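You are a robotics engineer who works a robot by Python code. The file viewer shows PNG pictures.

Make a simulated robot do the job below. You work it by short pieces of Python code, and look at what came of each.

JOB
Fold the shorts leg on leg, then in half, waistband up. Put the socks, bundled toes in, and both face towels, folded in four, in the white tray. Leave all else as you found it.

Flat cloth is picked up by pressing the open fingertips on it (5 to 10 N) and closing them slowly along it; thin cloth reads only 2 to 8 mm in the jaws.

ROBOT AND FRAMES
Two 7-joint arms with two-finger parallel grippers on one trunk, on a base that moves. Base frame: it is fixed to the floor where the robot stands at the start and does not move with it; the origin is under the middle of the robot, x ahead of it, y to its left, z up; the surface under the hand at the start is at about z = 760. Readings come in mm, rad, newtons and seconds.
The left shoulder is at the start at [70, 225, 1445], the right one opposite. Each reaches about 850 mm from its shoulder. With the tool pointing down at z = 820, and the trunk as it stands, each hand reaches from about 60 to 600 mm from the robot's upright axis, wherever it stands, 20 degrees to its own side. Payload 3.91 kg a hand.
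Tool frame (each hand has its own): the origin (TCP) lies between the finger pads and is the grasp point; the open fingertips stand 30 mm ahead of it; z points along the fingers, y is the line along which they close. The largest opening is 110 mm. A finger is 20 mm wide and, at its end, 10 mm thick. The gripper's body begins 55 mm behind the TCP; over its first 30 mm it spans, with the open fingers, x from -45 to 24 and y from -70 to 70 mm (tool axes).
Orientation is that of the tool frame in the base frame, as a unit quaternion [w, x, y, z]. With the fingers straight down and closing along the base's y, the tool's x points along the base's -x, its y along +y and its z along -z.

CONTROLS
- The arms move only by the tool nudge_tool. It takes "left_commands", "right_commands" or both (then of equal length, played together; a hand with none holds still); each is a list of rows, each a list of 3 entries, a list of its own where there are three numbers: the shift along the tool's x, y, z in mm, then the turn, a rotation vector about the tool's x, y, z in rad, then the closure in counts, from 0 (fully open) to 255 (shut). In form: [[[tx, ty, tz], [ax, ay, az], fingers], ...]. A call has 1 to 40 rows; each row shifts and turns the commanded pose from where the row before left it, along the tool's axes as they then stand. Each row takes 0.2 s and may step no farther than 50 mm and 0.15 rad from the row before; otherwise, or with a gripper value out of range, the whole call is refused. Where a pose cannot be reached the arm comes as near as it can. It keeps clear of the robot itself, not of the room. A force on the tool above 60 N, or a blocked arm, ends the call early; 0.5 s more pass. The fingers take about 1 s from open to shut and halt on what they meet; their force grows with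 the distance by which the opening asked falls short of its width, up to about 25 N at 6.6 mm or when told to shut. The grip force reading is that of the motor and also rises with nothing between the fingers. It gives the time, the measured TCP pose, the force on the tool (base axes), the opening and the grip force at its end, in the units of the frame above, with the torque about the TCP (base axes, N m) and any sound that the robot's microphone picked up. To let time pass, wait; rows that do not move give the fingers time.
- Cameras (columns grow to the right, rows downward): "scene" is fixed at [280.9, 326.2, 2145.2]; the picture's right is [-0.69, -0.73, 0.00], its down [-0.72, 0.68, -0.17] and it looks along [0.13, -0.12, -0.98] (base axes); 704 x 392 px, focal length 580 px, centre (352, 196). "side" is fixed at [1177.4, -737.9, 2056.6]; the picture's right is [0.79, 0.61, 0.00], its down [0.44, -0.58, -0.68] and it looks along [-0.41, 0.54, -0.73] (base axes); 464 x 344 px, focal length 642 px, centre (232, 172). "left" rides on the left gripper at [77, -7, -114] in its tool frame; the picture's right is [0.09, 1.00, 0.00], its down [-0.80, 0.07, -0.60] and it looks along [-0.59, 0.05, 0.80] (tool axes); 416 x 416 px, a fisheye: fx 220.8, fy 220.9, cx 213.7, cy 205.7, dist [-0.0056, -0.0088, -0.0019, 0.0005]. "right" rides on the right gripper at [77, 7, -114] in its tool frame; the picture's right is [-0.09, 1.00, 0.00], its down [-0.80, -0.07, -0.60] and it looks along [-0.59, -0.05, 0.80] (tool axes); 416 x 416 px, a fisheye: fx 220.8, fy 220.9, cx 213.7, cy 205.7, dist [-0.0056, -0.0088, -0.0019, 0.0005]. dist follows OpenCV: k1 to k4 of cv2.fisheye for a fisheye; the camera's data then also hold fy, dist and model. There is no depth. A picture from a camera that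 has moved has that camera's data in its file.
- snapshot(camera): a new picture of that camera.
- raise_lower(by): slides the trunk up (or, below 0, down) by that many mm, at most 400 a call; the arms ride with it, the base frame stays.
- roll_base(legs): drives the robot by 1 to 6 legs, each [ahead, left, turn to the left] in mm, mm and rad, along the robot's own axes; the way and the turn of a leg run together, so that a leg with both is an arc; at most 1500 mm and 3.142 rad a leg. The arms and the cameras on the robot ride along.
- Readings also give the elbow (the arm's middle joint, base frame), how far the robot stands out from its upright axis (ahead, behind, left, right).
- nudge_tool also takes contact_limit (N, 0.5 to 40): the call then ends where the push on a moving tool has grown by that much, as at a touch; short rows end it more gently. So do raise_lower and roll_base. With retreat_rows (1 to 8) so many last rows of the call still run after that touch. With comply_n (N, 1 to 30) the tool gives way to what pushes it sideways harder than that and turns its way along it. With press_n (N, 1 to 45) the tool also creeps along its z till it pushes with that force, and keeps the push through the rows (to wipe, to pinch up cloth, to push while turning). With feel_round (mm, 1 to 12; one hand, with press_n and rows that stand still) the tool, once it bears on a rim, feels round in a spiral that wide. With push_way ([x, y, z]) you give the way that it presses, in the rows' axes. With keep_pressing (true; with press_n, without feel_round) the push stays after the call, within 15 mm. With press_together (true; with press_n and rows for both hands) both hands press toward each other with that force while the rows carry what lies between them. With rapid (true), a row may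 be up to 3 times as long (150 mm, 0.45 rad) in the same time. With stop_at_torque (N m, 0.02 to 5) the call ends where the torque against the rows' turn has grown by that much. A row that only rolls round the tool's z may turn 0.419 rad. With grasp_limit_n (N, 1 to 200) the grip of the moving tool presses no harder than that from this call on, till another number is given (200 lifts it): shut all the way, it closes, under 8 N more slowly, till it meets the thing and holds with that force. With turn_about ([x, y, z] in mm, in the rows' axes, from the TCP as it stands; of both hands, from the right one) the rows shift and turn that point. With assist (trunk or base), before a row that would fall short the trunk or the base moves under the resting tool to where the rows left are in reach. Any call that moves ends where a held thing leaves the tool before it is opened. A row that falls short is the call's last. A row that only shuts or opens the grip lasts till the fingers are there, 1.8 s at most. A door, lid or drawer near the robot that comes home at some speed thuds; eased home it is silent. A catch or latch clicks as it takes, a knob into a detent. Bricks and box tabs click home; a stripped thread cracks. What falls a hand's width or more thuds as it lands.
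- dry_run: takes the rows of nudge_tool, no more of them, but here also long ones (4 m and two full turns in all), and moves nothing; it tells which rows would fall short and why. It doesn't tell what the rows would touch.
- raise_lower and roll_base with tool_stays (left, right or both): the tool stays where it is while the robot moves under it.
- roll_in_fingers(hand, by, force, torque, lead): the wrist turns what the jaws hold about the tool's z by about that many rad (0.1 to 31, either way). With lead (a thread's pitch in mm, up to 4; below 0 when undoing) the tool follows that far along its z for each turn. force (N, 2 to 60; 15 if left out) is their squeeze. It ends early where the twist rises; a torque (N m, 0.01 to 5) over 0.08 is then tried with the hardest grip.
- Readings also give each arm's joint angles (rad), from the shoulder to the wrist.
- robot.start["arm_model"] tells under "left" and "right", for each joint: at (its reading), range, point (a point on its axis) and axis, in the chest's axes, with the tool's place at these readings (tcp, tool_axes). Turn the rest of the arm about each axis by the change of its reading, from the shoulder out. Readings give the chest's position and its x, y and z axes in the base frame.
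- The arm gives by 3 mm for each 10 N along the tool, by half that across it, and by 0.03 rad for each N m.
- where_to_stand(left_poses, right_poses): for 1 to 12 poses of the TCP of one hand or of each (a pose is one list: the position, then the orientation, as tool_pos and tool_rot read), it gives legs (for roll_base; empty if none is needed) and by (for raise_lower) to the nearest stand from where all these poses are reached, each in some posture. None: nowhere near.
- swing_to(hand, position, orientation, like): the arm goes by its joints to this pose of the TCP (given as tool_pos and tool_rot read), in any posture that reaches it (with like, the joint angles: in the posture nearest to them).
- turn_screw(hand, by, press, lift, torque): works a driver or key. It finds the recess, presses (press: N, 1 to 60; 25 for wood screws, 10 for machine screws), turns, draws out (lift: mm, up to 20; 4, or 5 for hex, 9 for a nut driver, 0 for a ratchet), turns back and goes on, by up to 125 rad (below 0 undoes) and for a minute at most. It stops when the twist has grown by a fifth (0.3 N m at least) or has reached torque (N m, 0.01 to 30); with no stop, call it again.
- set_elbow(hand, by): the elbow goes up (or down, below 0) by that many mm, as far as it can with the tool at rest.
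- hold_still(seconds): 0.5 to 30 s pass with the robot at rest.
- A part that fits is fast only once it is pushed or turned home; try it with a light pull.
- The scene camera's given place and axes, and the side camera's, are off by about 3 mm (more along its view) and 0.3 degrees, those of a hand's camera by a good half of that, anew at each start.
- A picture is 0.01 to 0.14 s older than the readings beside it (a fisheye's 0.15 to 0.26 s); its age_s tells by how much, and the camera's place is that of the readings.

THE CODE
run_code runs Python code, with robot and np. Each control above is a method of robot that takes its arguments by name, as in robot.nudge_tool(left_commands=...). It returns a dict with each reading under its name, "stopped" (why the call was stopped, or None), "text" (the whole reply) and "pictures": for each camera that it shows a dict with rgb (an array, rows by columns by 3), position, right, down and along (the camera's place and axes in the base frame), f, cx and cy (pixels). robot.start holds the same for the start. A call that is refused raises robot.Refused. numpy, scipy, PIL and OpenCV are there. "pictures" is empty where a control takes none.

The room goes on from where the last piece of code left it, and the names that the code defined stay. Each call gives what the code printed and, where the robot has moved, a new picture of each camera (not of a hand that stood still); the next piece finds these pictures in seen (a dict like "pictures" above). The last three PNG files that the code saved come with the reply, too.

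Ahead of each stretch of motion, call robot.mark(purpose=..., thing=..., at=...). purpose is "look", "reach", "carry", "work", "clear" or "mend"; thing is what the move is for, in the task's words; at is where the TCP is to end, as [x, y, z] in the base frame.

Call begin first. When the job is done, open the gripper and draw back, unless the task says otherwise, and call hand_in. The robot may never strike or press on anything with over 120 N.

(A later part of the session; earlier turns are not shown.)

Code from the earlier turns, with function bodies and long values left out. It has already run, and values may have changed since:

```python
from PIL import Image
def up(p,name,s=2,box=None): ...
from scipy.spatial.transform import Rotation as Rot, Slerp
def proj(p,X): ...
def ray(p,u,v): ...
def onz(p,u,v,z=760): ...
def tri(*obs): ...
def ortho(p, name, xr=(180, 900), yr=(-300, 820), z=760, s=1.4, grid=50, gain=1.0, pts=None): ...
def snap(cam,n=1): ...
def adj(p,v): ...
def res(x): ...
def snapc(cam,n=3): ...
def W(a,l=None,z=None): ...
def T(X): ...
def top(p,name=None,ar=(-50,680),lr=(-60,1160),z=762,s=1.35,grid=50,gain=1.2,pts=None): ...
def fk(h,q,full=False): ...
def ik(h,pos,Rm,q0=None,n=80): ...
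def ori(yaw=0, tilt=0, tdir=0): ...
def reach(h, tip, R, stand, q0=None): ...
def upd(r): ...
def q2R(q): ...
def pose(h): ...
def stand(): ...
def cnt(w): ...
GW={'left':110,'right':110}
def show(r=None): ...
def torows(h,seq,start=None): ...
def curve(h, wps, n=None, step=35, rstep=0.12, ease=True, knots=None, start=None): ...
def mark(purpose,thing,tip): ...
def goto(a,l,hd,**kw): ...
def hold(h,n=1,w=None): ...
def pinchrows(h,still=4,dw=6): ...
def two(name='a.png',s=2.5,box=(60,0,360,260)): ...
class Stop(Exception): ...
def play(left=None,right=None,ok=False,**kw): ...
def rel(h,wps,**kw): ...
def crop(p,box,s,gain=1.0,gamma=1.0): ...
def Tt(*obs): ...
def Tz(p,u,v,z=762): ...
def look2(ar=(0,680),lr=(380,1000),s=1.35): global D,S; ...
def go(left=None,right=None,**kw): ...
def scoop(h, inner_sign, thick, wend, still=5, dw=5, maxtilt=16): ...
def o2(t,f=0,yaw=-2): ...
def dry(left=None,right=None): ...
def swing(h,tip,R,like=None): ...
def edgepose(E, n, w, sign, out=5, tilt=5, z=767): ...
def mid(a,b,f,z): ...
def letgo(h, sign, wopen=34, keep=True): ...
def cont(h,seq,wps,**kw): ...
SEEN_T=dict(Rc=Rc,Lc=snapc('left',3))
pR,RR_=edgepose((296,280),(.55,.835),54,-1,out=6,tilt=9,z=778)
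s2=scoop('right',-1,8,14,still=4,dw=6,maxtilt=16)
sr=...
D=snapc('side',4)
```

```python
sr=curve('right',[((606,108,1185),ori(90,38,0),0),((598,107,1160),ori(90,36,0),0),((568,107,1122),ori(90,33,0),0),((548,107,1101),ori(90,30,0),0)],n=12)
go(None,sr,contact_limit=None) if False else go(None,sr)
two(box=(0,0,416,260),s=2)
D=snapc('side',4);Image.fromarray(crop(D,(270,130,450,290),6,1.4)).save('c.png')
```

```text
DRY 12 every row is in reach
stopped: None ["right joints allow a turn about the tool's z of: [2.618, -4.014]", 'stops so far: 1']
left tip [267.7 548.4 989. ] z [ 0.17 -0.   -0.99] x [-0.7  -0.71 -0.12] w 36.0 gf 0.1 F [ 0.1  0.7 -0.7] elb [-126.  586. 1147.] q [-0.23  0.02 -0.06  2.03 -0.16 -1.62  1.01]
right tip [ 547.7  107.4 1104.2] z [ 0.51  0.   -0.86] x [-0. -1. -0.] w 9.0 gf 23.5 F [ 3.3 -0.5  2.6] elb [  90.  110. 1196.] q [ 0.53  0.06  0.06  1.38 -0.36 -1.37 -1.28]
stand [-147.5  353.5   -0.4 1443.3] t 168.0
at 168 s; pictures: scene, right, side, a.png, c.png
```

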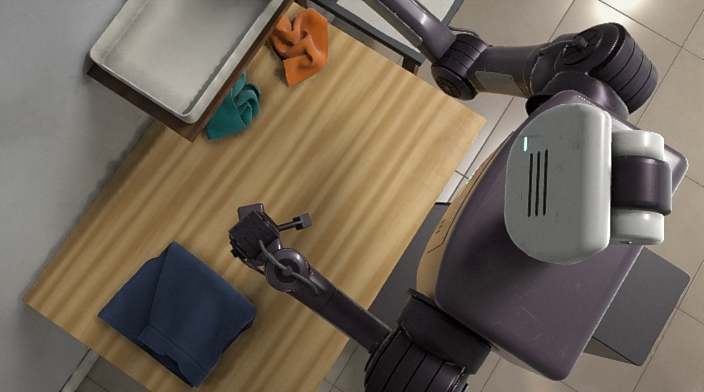

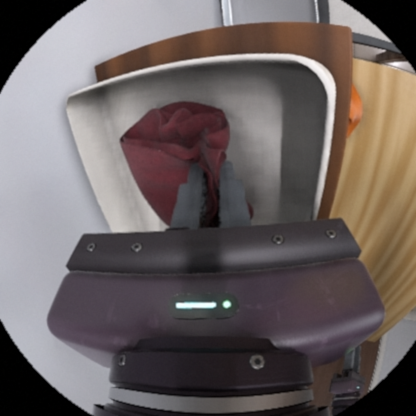

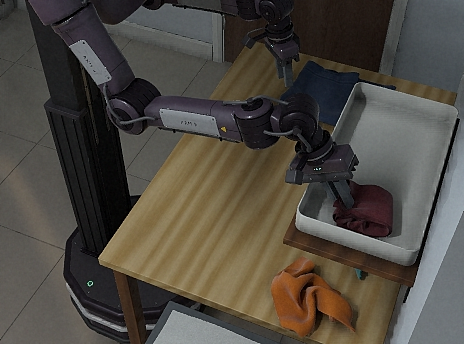

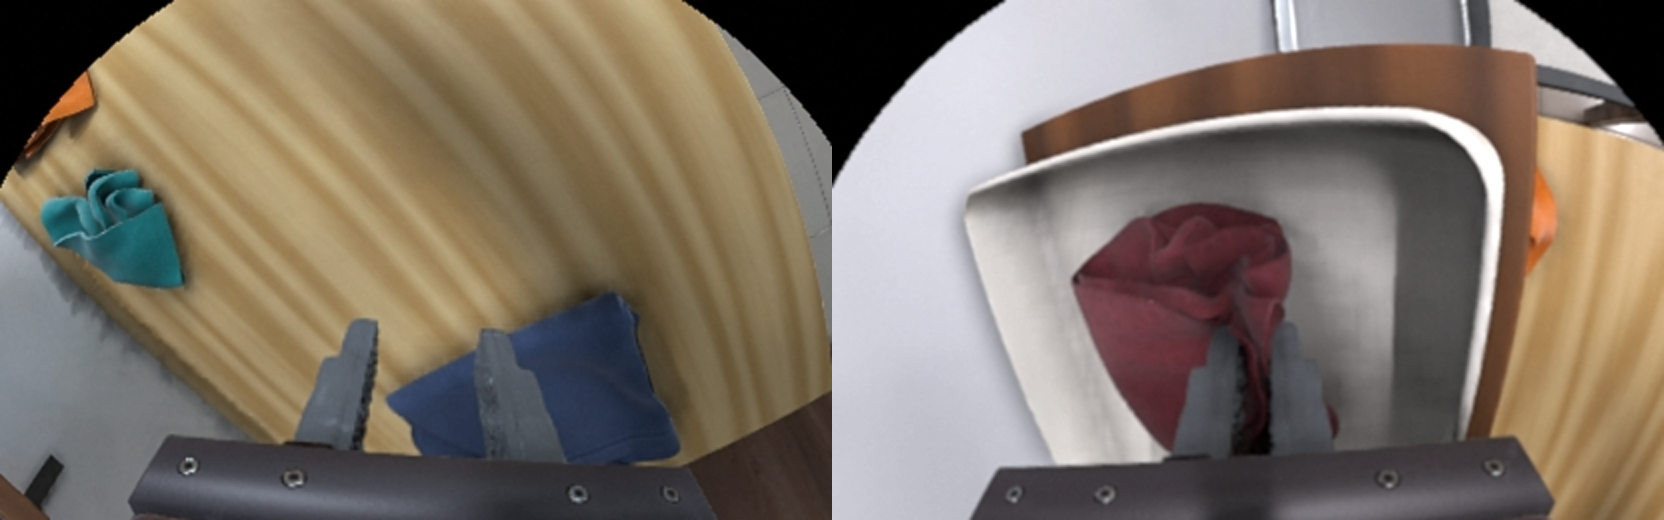

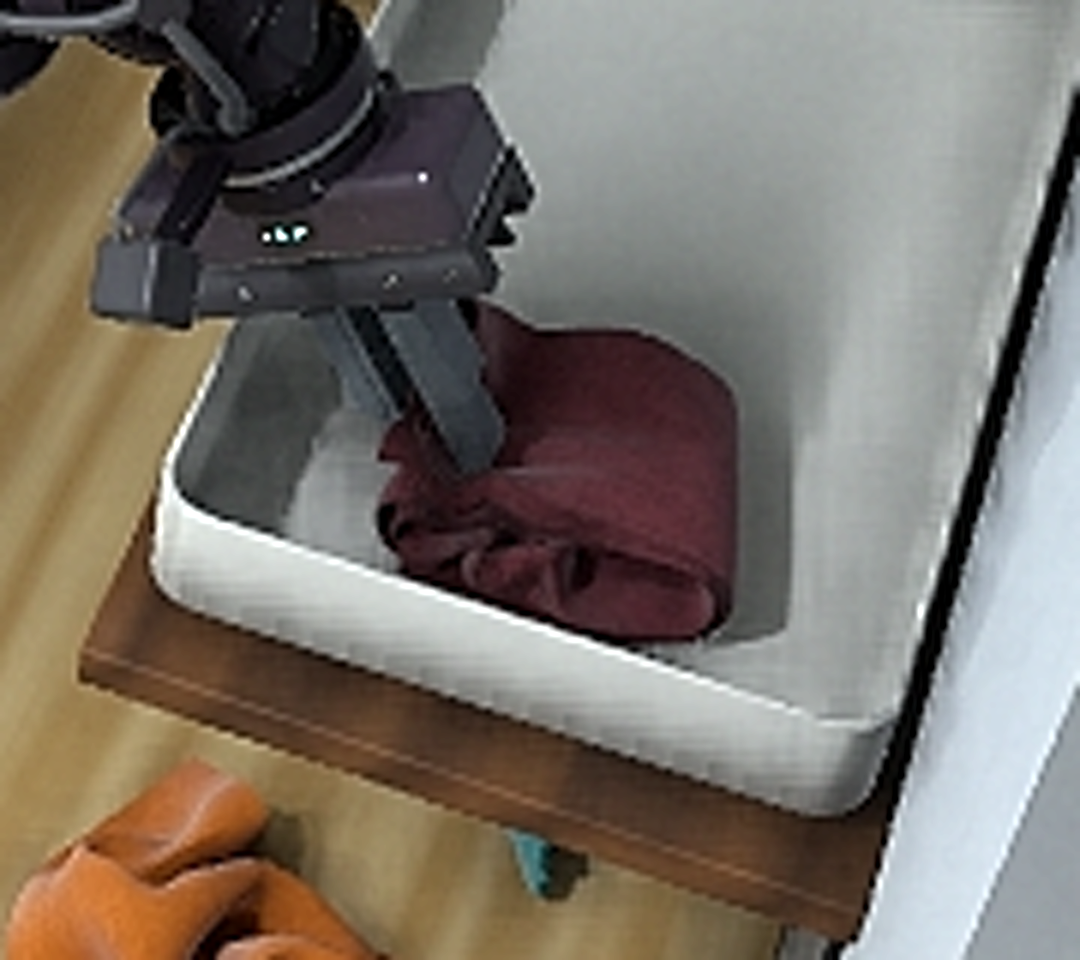

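```python
p,R=pose('right'); z=R.as_matrix()[:,2]
q=p+[-10,-8,1]
sr=[(p+[-5,-4,0],R,0),(q,R,0),(q+[-4,0,1],R,22),(q+[-9,0,3],R,34),(q+[-12,0,6],R,42),(q+[-13,0,10],R,44)]
mark('clear','socks',(440,100,1200))
sr=cont('right',sr,[(q+[-10,0,12]-45*z,R,44),((470,100,1200),ori(88,36,0),44)],n=7)
go(None,sr); two(box=(0,0,416,260),s=2)
D=snapc('side',8);Image.fromarray(crop(D,(290,150,430,280),8,1.6)).save('c.png')
```

```text
DRY 13 every row is in reach
stopped: None ["right joints allow a turn about the tool's z of: [5.585, -2.269]", 'stops so far: 1']
left tip [267.7 548.4 989.1] z [ 0.17 -0.   -0.99] x [-0.7  -0.71 -0.12] w 36.0 gf 0.1 F [ 0.1  0.6 -0.6] elb [-126.  586. 1147.] q [-0.23  0.02 -0.06  2.03 -0.16 -1.62  1.01]
right tip [ 470.2  100.9 1198.3] z [ 0.58  0.   -0.82] x [-0.03 -1.   -0.02] w 43.6 gf 0.0 F [ 1.9 -0.3 -2.6] elb [  55.  152. 1175.] q [ 0.4  -0.09  0.22  1.86 -0.46 -1.64 -1.32]
stand [-147.6  353.5   -0.4 1443.2] t 171.0
at 171 s; pictures: scene, right, side, a.png, c.png
```

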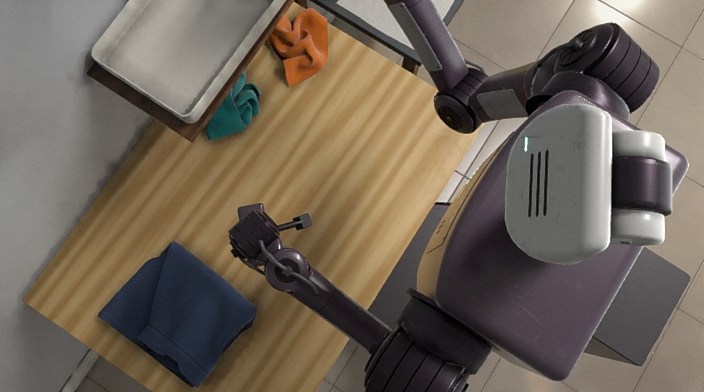

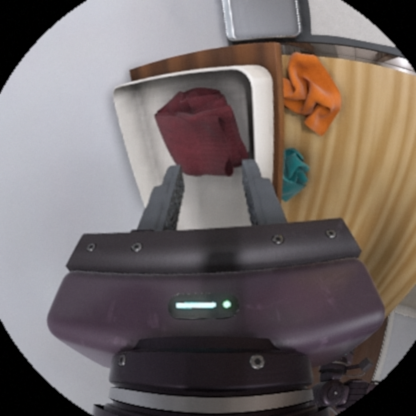

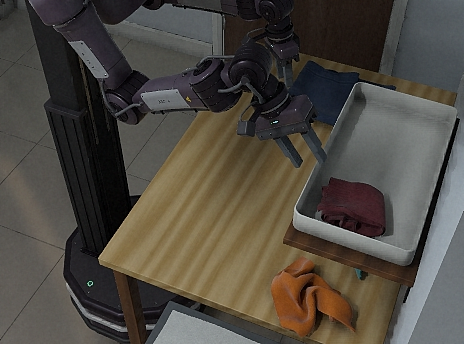

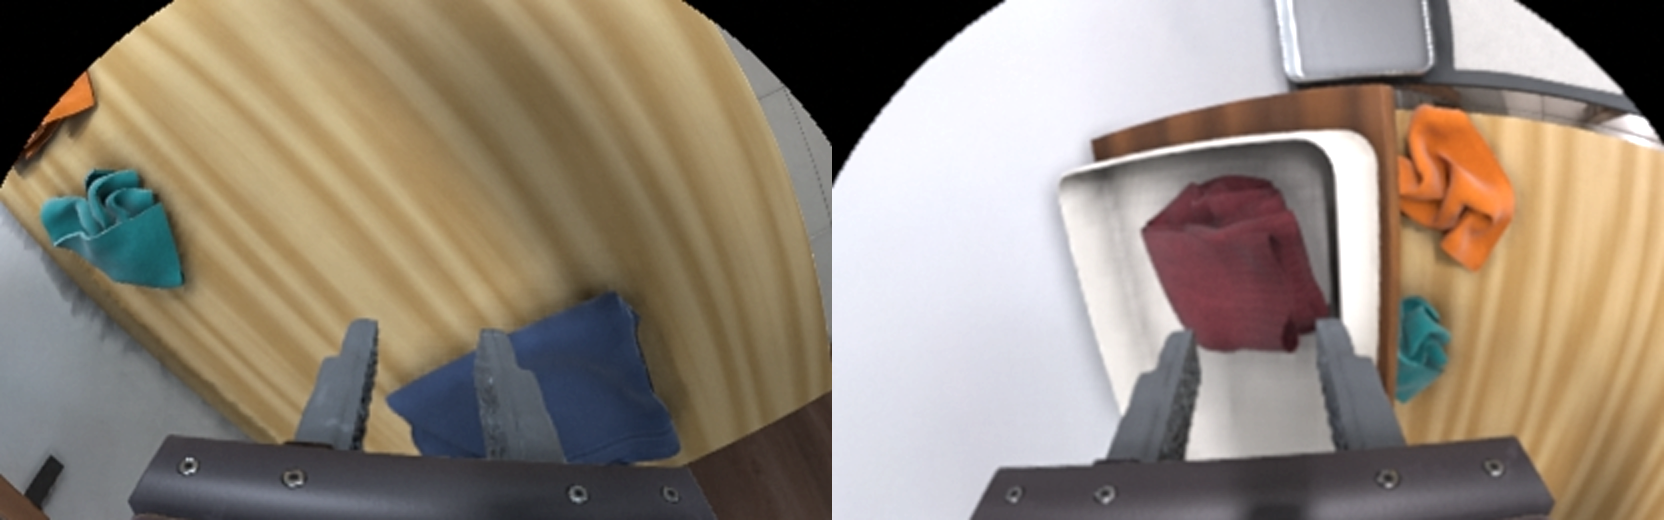

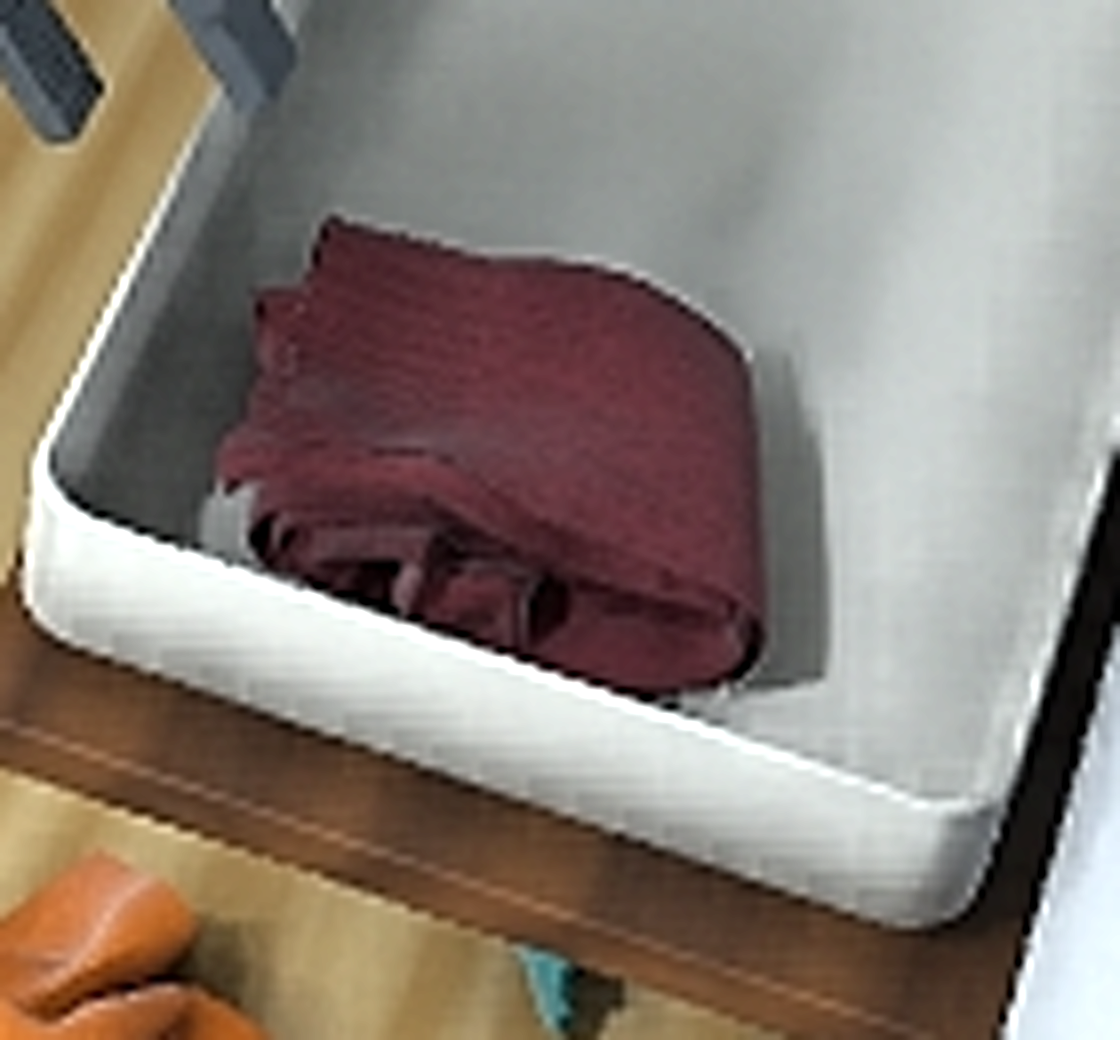

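```python
S=snapc('scene',6); Rc=snapc('right',8); Lc=snapc('left',6)
Image.fromarray(np.hstack([top(S,None,ar=(400,760),lr=(-40,500),z=1130,s=1.55),top(D,None,ar=(400,760),lr=(-40,500),z=1130,s=1.55)])).save('c.png')
Image.fromarray(crop(Rc,(140,70,265,195),8,1.7)).save('a.png')
Image.fromarray(np.hstack([crop(S,(195,0,345,150),6,1.2),crop(Lc,(10,70,110,170),9,1.5)])).save('b.png')
```

```text
at 171 s; pictures: c.png, a.png, b.png
```

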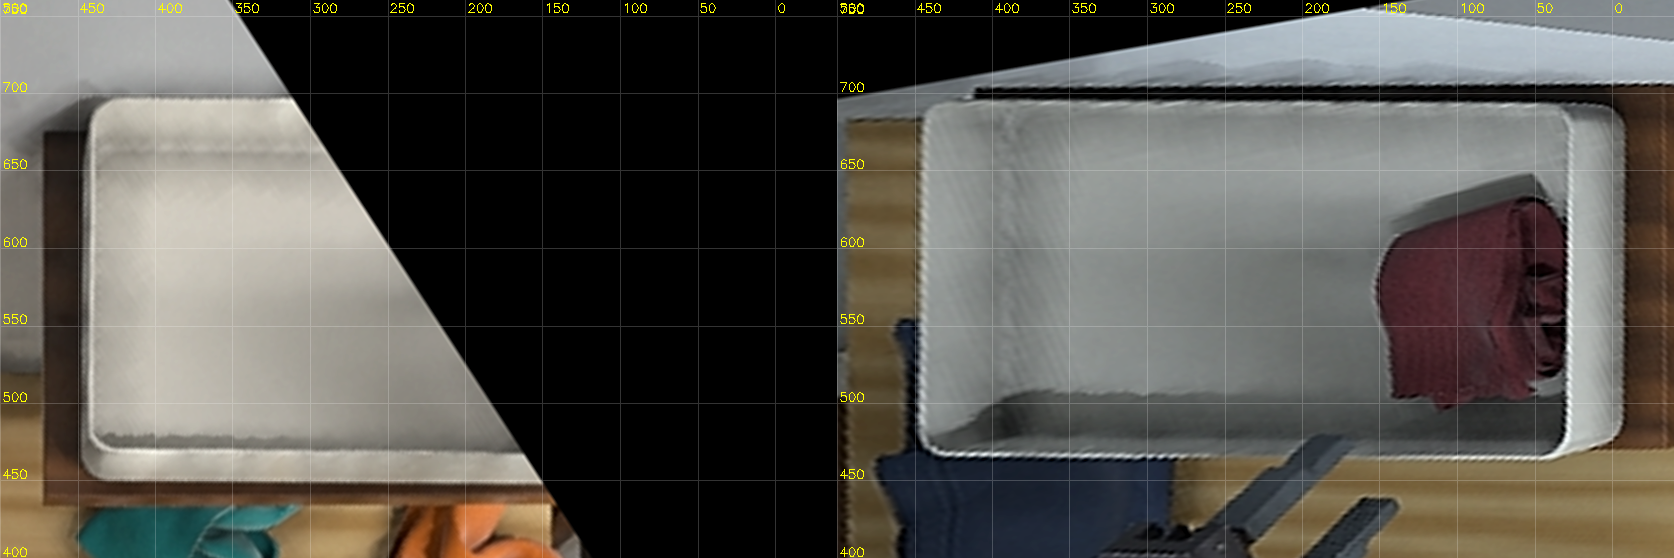

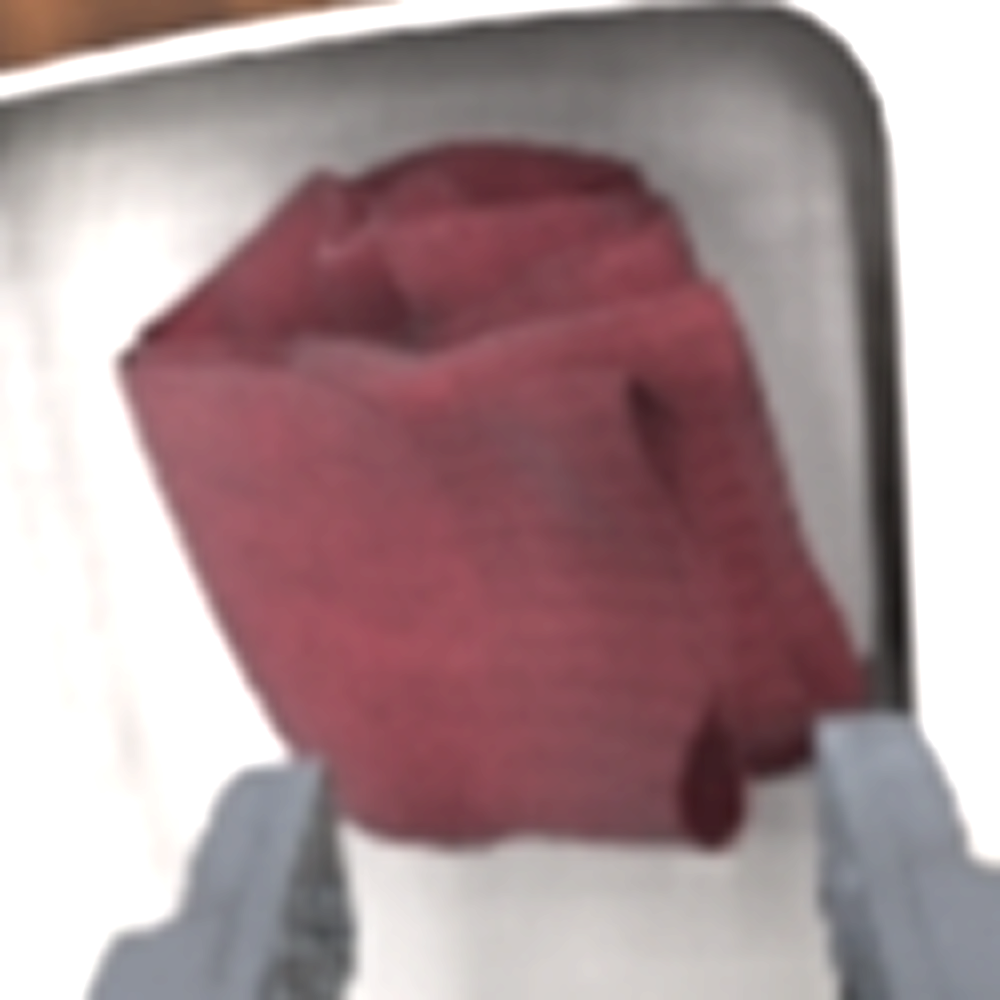

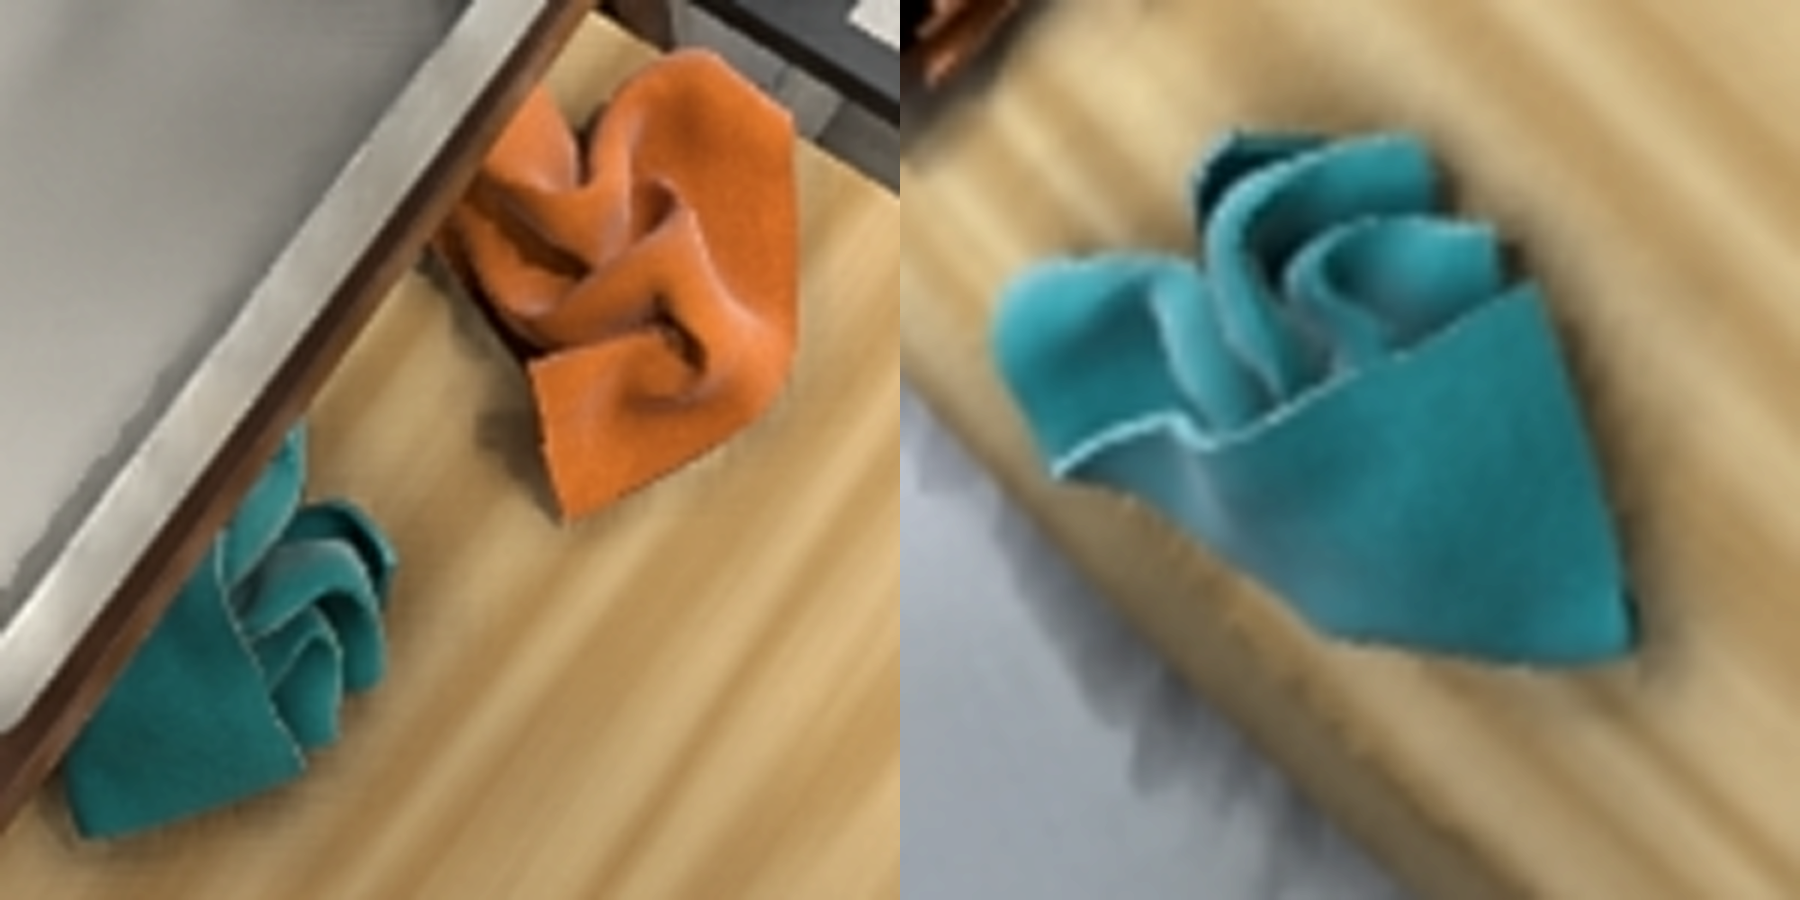

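```python
R0=SEEN_T['Rc']; L0=SEEN_T['Lc']
Image.fromarray(np.hstack([crop(R0,(265,75,365,205),7,1.1),crop(R0,(350,20,416,150),7,1.3),crop(Rc,(275,40,355,170),7,1.1)])).save('a.png')
Image.fromarray(np.hstack([crop(L0,(0,80,90,170),9,1.5),crop(D,(260,250,365,340),9,1.4)])).save('b.png')
```

```text
at 171 s; pictures: a.png, b.png
```

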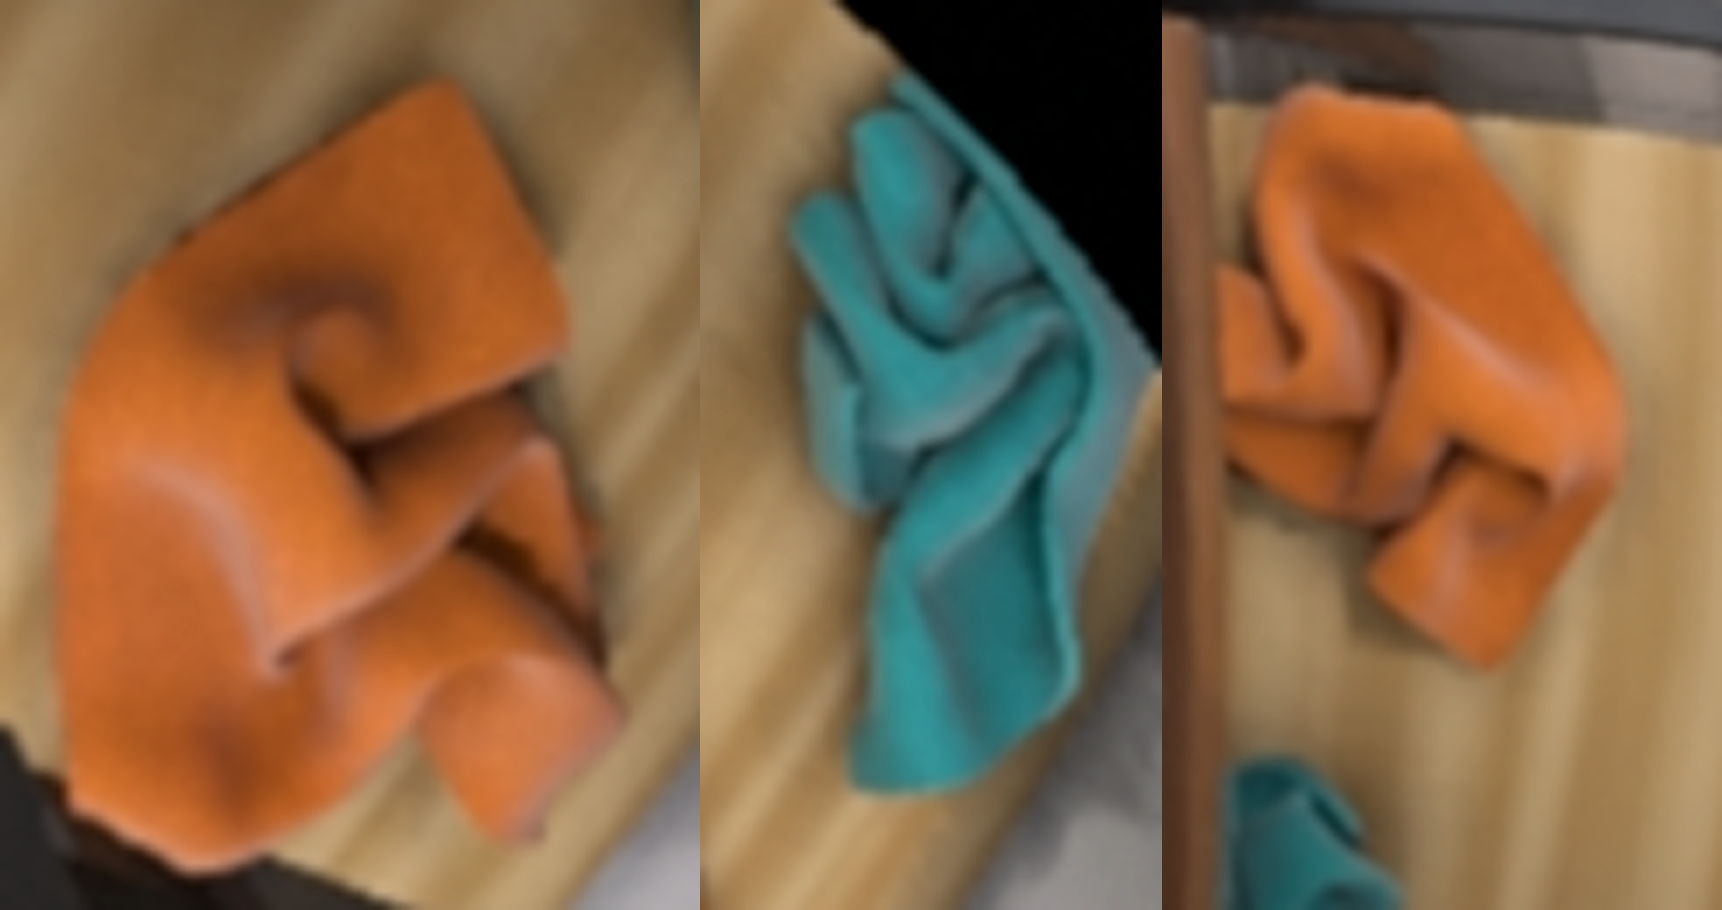

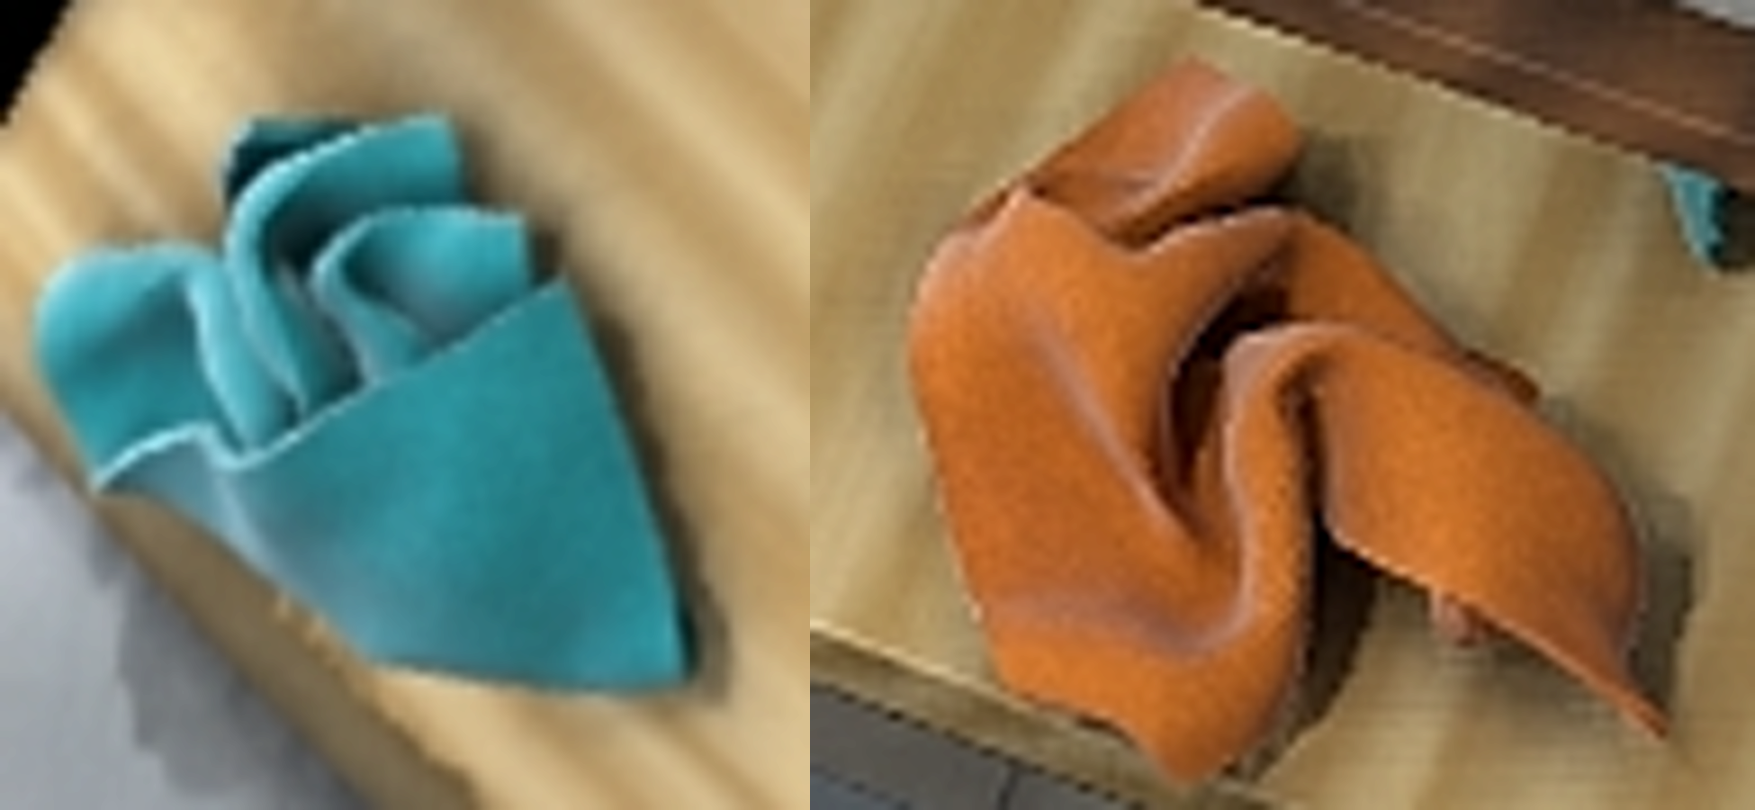

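```python
def c_(p,box,s,x,y,x0=0): return (p,box[0]+(x-x0)/s,box[1]+y/s)
bS=(195,0);bL=(10,70);bL0=(0,80);bR1=(265,75);bR2=(350,20);bR=(275,40);bD=(260,250)
print('teal corner',Tt(c_(S,bS,6,303,768),c_(Lc,bL,9,1535,285,900),c_(L0,bL0,9,562,277),c_(R0,bR2,7,897,75,700)))
print('teal tip',Tt(c_(S,bS,6,82,838),c_(Lc,bL,9,1632,648,900),c_(L0,bL0,9,685,678)))
print('teal edge mid',Tt(c_(S,bS,6,220,545),c_(Lc,bL,9,1175,415,900),c_(L0,bL0,9,200,428)))
print('teal edge far',Tt(c_(Lc,bL,9,1052,475,900),c_(L0,bL0,9,92,490),c_(R0,bR2,7,1072,690,700)))
print('orange corner',Tt(c_(S,bS,6,565,524),c_(R0,bR1,7,445,75),c_(Rc,bR,7,1492,672,1162),c_(D,bD,9,1190,58,810)))
print('orange 2',Tt(c_(S,bS,6,529,367),c_(R0,bR1,7,567,345),c_(Rc,bR,7,1368,578,1162)))
print('orange far corner',Tt(c_(R0,bR1,7,535,840),c_(D,bD,9,1667,738,810)))
print('orange edge',Tt(c_(S,bS,6,740,420),c_(R0,bR1,7,190,232)))
```

```text
teal corner (array([485.2, 347.3, 770.4]), [1.7, 2.0, 0.4, 0.4])
teal tip (array([542.1, 421.1, 774.8]), [1.7, 1.3, 0.9])
teal edge mid (array([551.4, 293.4, 814. ]), [0.6, 0.4, 0.9])
teal edge far (array([617.5, 251.1, 802.8]), [1.1, 1.0, 0.1])
orange corner (array([455.9, 199.3, 765.4]), [0.8, 3.2, 5.4, 1.8])
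orange 2 (array([494.9, 162.2, 803.4]), [1.7, 3.4, 4.9])
orange far corner (array([630.5,  44.1, 775.9]), [1.3, 1.3])
orange edge (array([412.1, 129.7, 782.1]), [3.9, 3.9])
at 171 s; pictures: none, as the robot has not moved
```

```python
def fwd(R,f): return Rot.from_euler('y',-f,degrees=True)*R
mark('reach','orange face towel',(459,178,762))
pR,RR_=edgepose((459,199),(-.12,.99),38,-1,out=8,tilt=3,z=769); RR_=fwd(RR_,13)
sr=curve('right',[((385,120,1150),ori(65,32,0),40),((380,160,1030),ori(25,22,0),38),(pR+[-35,0,165],fwd(ori(7),18),38)],n=16)
go(None,sr,quiet=True)
show(upd(robot.raise_lower(by=-110)))
Rc=snapc('right',4); Image.fromarray(crop(Rc,(130,100,310,250),6,1.1)).save('a.png')
print(proj(Rc,W(456,199,765))*6-np.array([130,100])*6)
```

```text
DRY 16 every row is in reach
stopped: None ['stops so far: 1']
left tip [267.9 548.7 879. ] z [ 0.17 -0.   -0.98] x [-0.7  -0.71 -0.12] w 36.0 gf 0.0 F [ 0.7  0.8 -0.1] elb [-127.  585. 1037.] q [-0.23  0.02 -0.06  2.03 -0.17 -1.62  1.02]
right tip [426.5 186.9 824.3] z [ 0.31 -0.   -0.95] x [-0.94 -0.12 -0.31] w 37.6 gf 0.1 F [ 2.3 -0.2 -1.4] elb [  -1.  149. 1044.] q [ 0.2  -0.05 -0.16  1.4   0.24 -1.28 -0.2 ]
stand [-147.6  353.5   -0.4 1333.4] t 177.0
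[567.3642 313.9059]
at 177 s; pictures: scene, right, left, side, a.png
```

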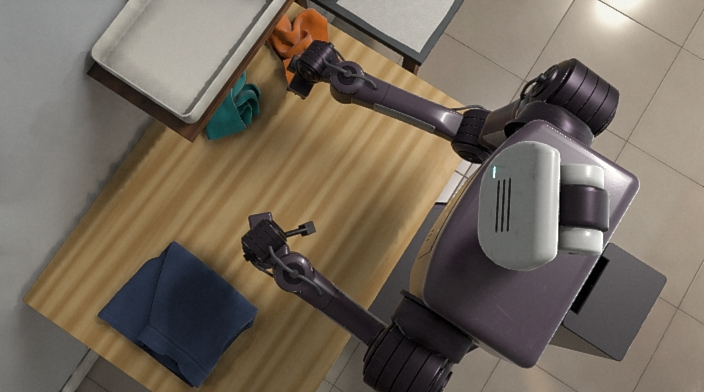

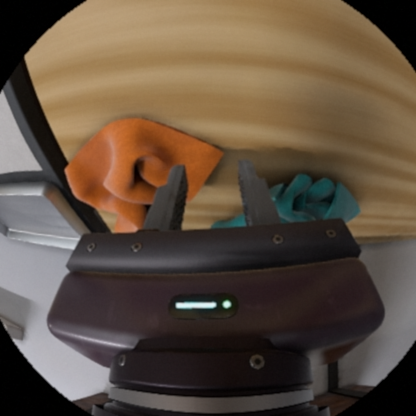

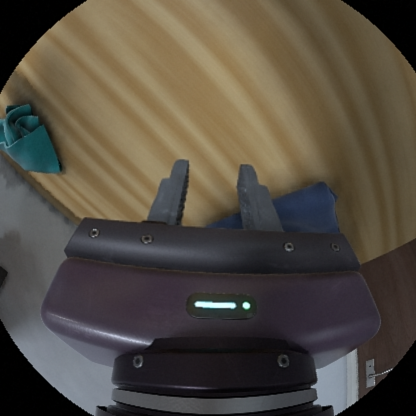

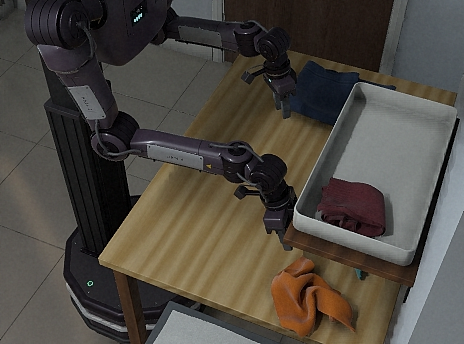

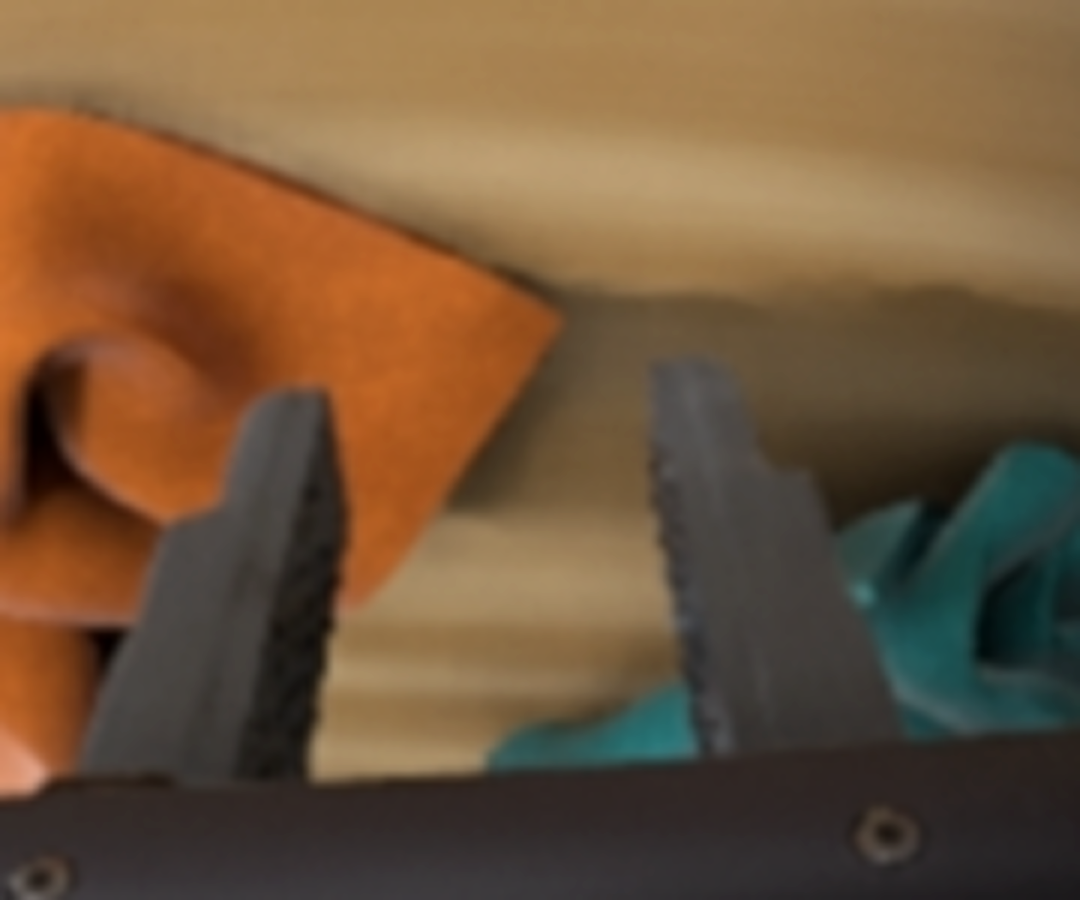

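```python
SEEN_T['Rc2']=Rc
sr=curve('right',[(pR+[-6,3,18],fwd(ori(7,3,-83),14),38),(pR,RR_,38)],n=6)
go(None,sr,quiet=True)
def scoop2(h,sign,wend=6,still=3,dw=6):
    p,R=pose(h); w=w0=GW[h]; y=R.as_matrix()[:,1].copy(); y[2]=0; y/=np.linalg.norm(y); seq=[(p,R,w)]*still
    while w>wend:
        w=w-dw if w-dw-wend>3 else wend
        seq.append((p+sign*y*(w0-w)/2,R,w))
    return seq+[(seq[-1][0],R,0)]*3
Rc=snapc('right',2); Image.fromarray(crop(Rc,(130,100,310,250),5,1.1)).save('b.png')
s2=scoop2('right',-1); play(None,s2,press_n=6)
Rc=snapc('right',2); Image.fromarray(crop(Rc,(130,100,310,250),5,1.1)).save('a.png')
```

```text
DRY 6 every row is in reach
stopped: None ["right joints allow a turn about the tool's z of: [0.698, -5.411]", 'stops so far: 1']
left tip [267.5 549.4 878.7] z [ 0.17 -0.   -0.98] x [-0.7  -0.71 -0.12] w 36.0 gf 0.1 F [ 0.6  1.  -0.2] elb [-126.  585. 1037.] q [-0.23  0.02 -0.06  2.02 -0.17 -1.62  1.02]
right tip [465.2 174.1 765.8] z [ 0.24 -0.05 -0.97] x [-0.97 -0.12 -0.23] w 2.2 gf 25.1 F [1.9 1.4 6.1] elb [  64.  151. 1070.] q [ 0.43 -0.06 -0.13  0.94  0.2  -1.14 -0.16]
stand [-147.6  353.5   -0.4 1333.4] t 181.3
at 181 s; pictures: scene, right, side, b.png, a.png
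```

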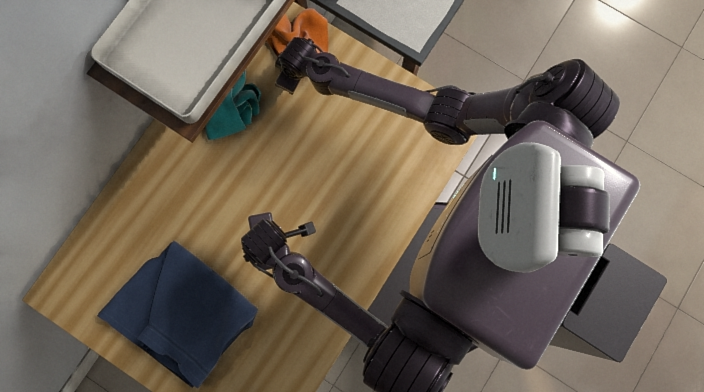

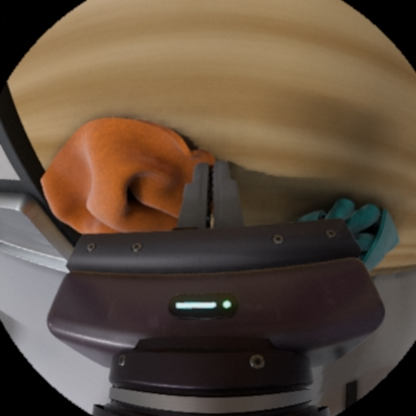

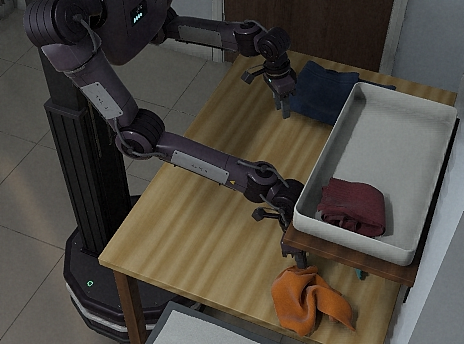

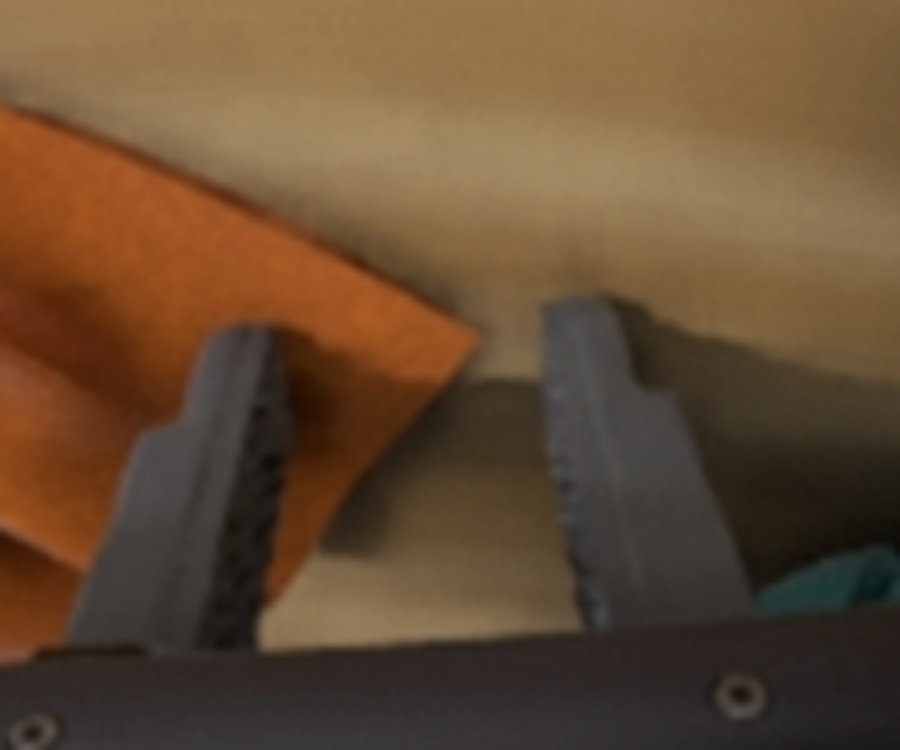

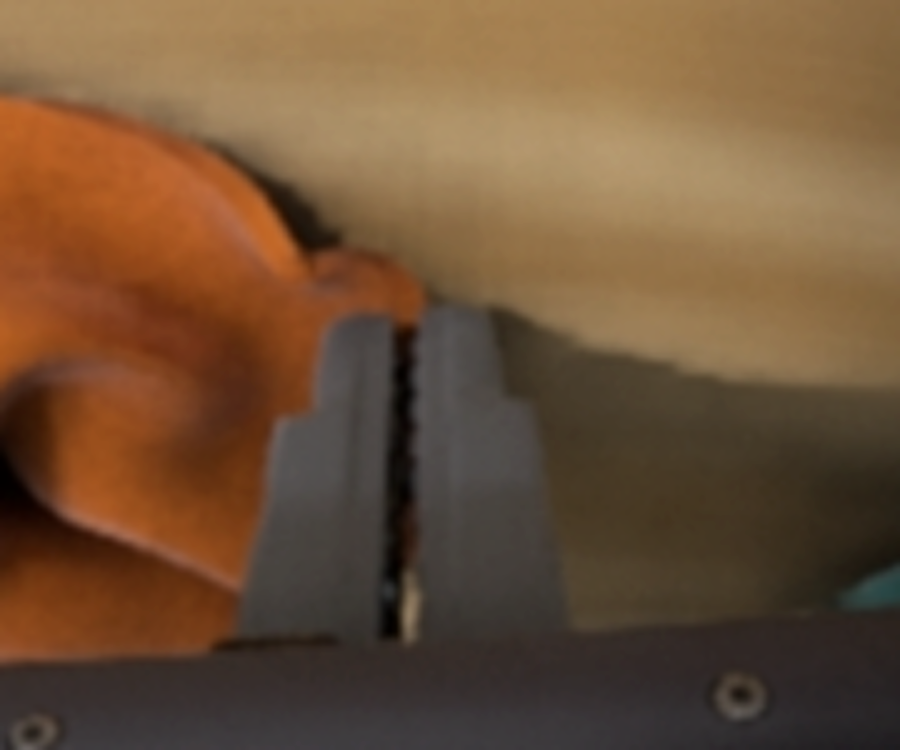

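```python
mark('work','orange face towel',(345,260,1225))
sr=curve('right',[((425,190,810),fwd(ori(-5),18),0),((365,225,900),fwd(ori(-35),22),0),((345,250,1020),fwd(ori(-70),32),0),((345,260,1115),fwd(ori(-90),42),0)],n=18)
go(None,sr,quiet=True)
show(upd(robot.raise_lower(by=109)))
def views(bs=(230,20,430,220),bd=(150,30,370,300),name='b.png',gs=1.3,gd=1.5,H=900):
    global S,D,Lc,Rc,VB
    S=snapc('scene',4);D=snapc('side',4);Lc=snapc('left',3);Rc=snapc('right',3)
    s1=H/(bs[3]-bs[1]); s2=H/(bd[3]-bd[1]); a=crop(S,bs,s1,gs); b=crop(D,bd,s2,gd); h=min(len(a),len(b))
    Image.fromarray(np.hstack([a[:h],b[:h]])).save(name); VB=(bs,s1,bd,s2,a.shape[1])
def pS(x,y): return c_(S,VB[0],VB[1],x,y)
def pD(x,y): return c_(D,VB[2],VB[3],x,y,VB[4])
views(); two(box=(0,0,416,260),s=2)
```

```text
DRY 18 every row is in reach
stopped: stopped in row 12 (right hand): the held thing left the tool; the commanded pose is now the measured one ["right joints allow a turn about the tool's z of: [2.618, -5.411]", 'stops so far: 1', 'stopped in row 12 (right hand): the held thing left the tool; the commanded pose is now the measured one']
left tip [268.  548.3 878.5] z [ 0.17 -0.   -0.99] x [-0.7  -0.71 -0.12] w 36.0 gf 0.1 F [0.9 0.8 0.2] elb [-126.  585. 1037.] q [-0.23  0.02 -0.06  2.02 -0.17 -1.62  1.02]
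right tip [348.6 239.3 968. ] z [ 0.47  0.01 -0.88] x [-0.49  0.84 -0.25] w 0.0 gf 19.6 F [ 1.7 -0.9 -2. ] elb [  -7.   63. 1050.] q [ 0.2   0.27 -0.74  1.98  1.14 -1.57  0.63]
stand [-147.6  353.5   -0.4 1333.4] t 183.9
Traceback (most recent call last):
  File "code63", line 4, in <module>
    go(None,sr,quiet=True)
    ~~^^^^^^^^^^^^^^^^^^^^
  File "code25", line 5, in go
    return play(left,right,**kw)
  File "code11", line 6, in play
    if r.get('stopped') and not ok and not kw.get('dry'): raise Stop(r['stopped'])
                                                          ^^^^^^^^^^^^^^^^^^^^^^^^
Stop: stopped in row 12 (right hand): the held thing left the tool; the commanded pose is now the measured one
at 184 s; pictures: scene, right, side
```

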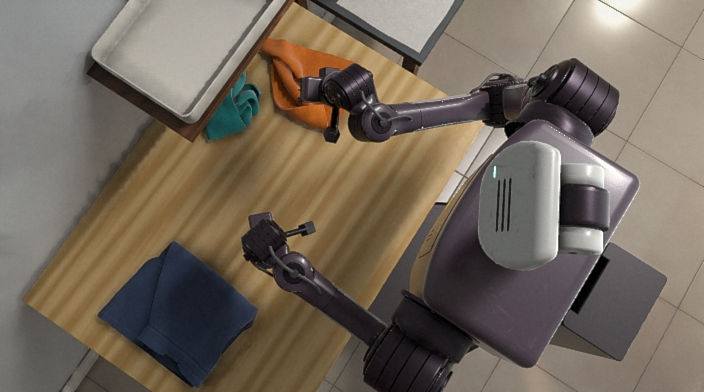

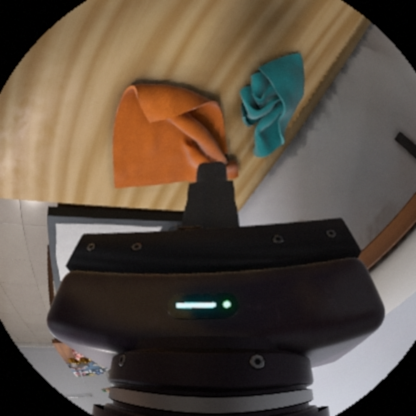

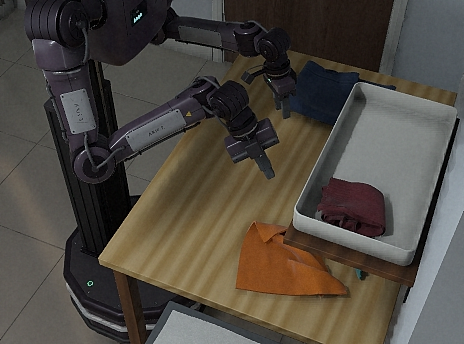

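```python
def views(bs=(230,20,430,220),bd=(150,30,370,300),name='b.png',gs=1.3,gd=1.5,H=900):
    global S,D,Lc,Rc,VB
    S=snapc('scene',4);D=snapc('side',4);Lc=snapc('left',3);Rc=snapc('right',3)
    s1=H/(bs[3]-bs[1]); s2=H/(bd[3]-bd[1]); a=crop(S,bs,s1,gs); b=crop(D,bd,s2,gd); h=min(len(a),len(b))
    Image.fromarray(np.hstack([a[:h],b[:h]])).save(name); VB=(bs,s1,bd,s2,a.shape[1])
def pS(x,y): return c_(S,VB[0],VB[1],x,y)
def pD(x,y): return c_(D,VB[2],VB[3],x,y,VB[4])
views(bs=(245,25,375,145),bd=(220,205,365,310),H=720)
Image.fromarray(crop(Rc,(100,40,320,200),7,1.1)).save('a.png')
Image.fromarray(np.hstack([top(p,None,ar=(260,660),lr=(-40,290),s=1.7,z=764,gain=1.3) for p in (S,D,Rc)])).save('c.png')
```

```text
at 184 s; pictures: b.png, a.png, c.png
```

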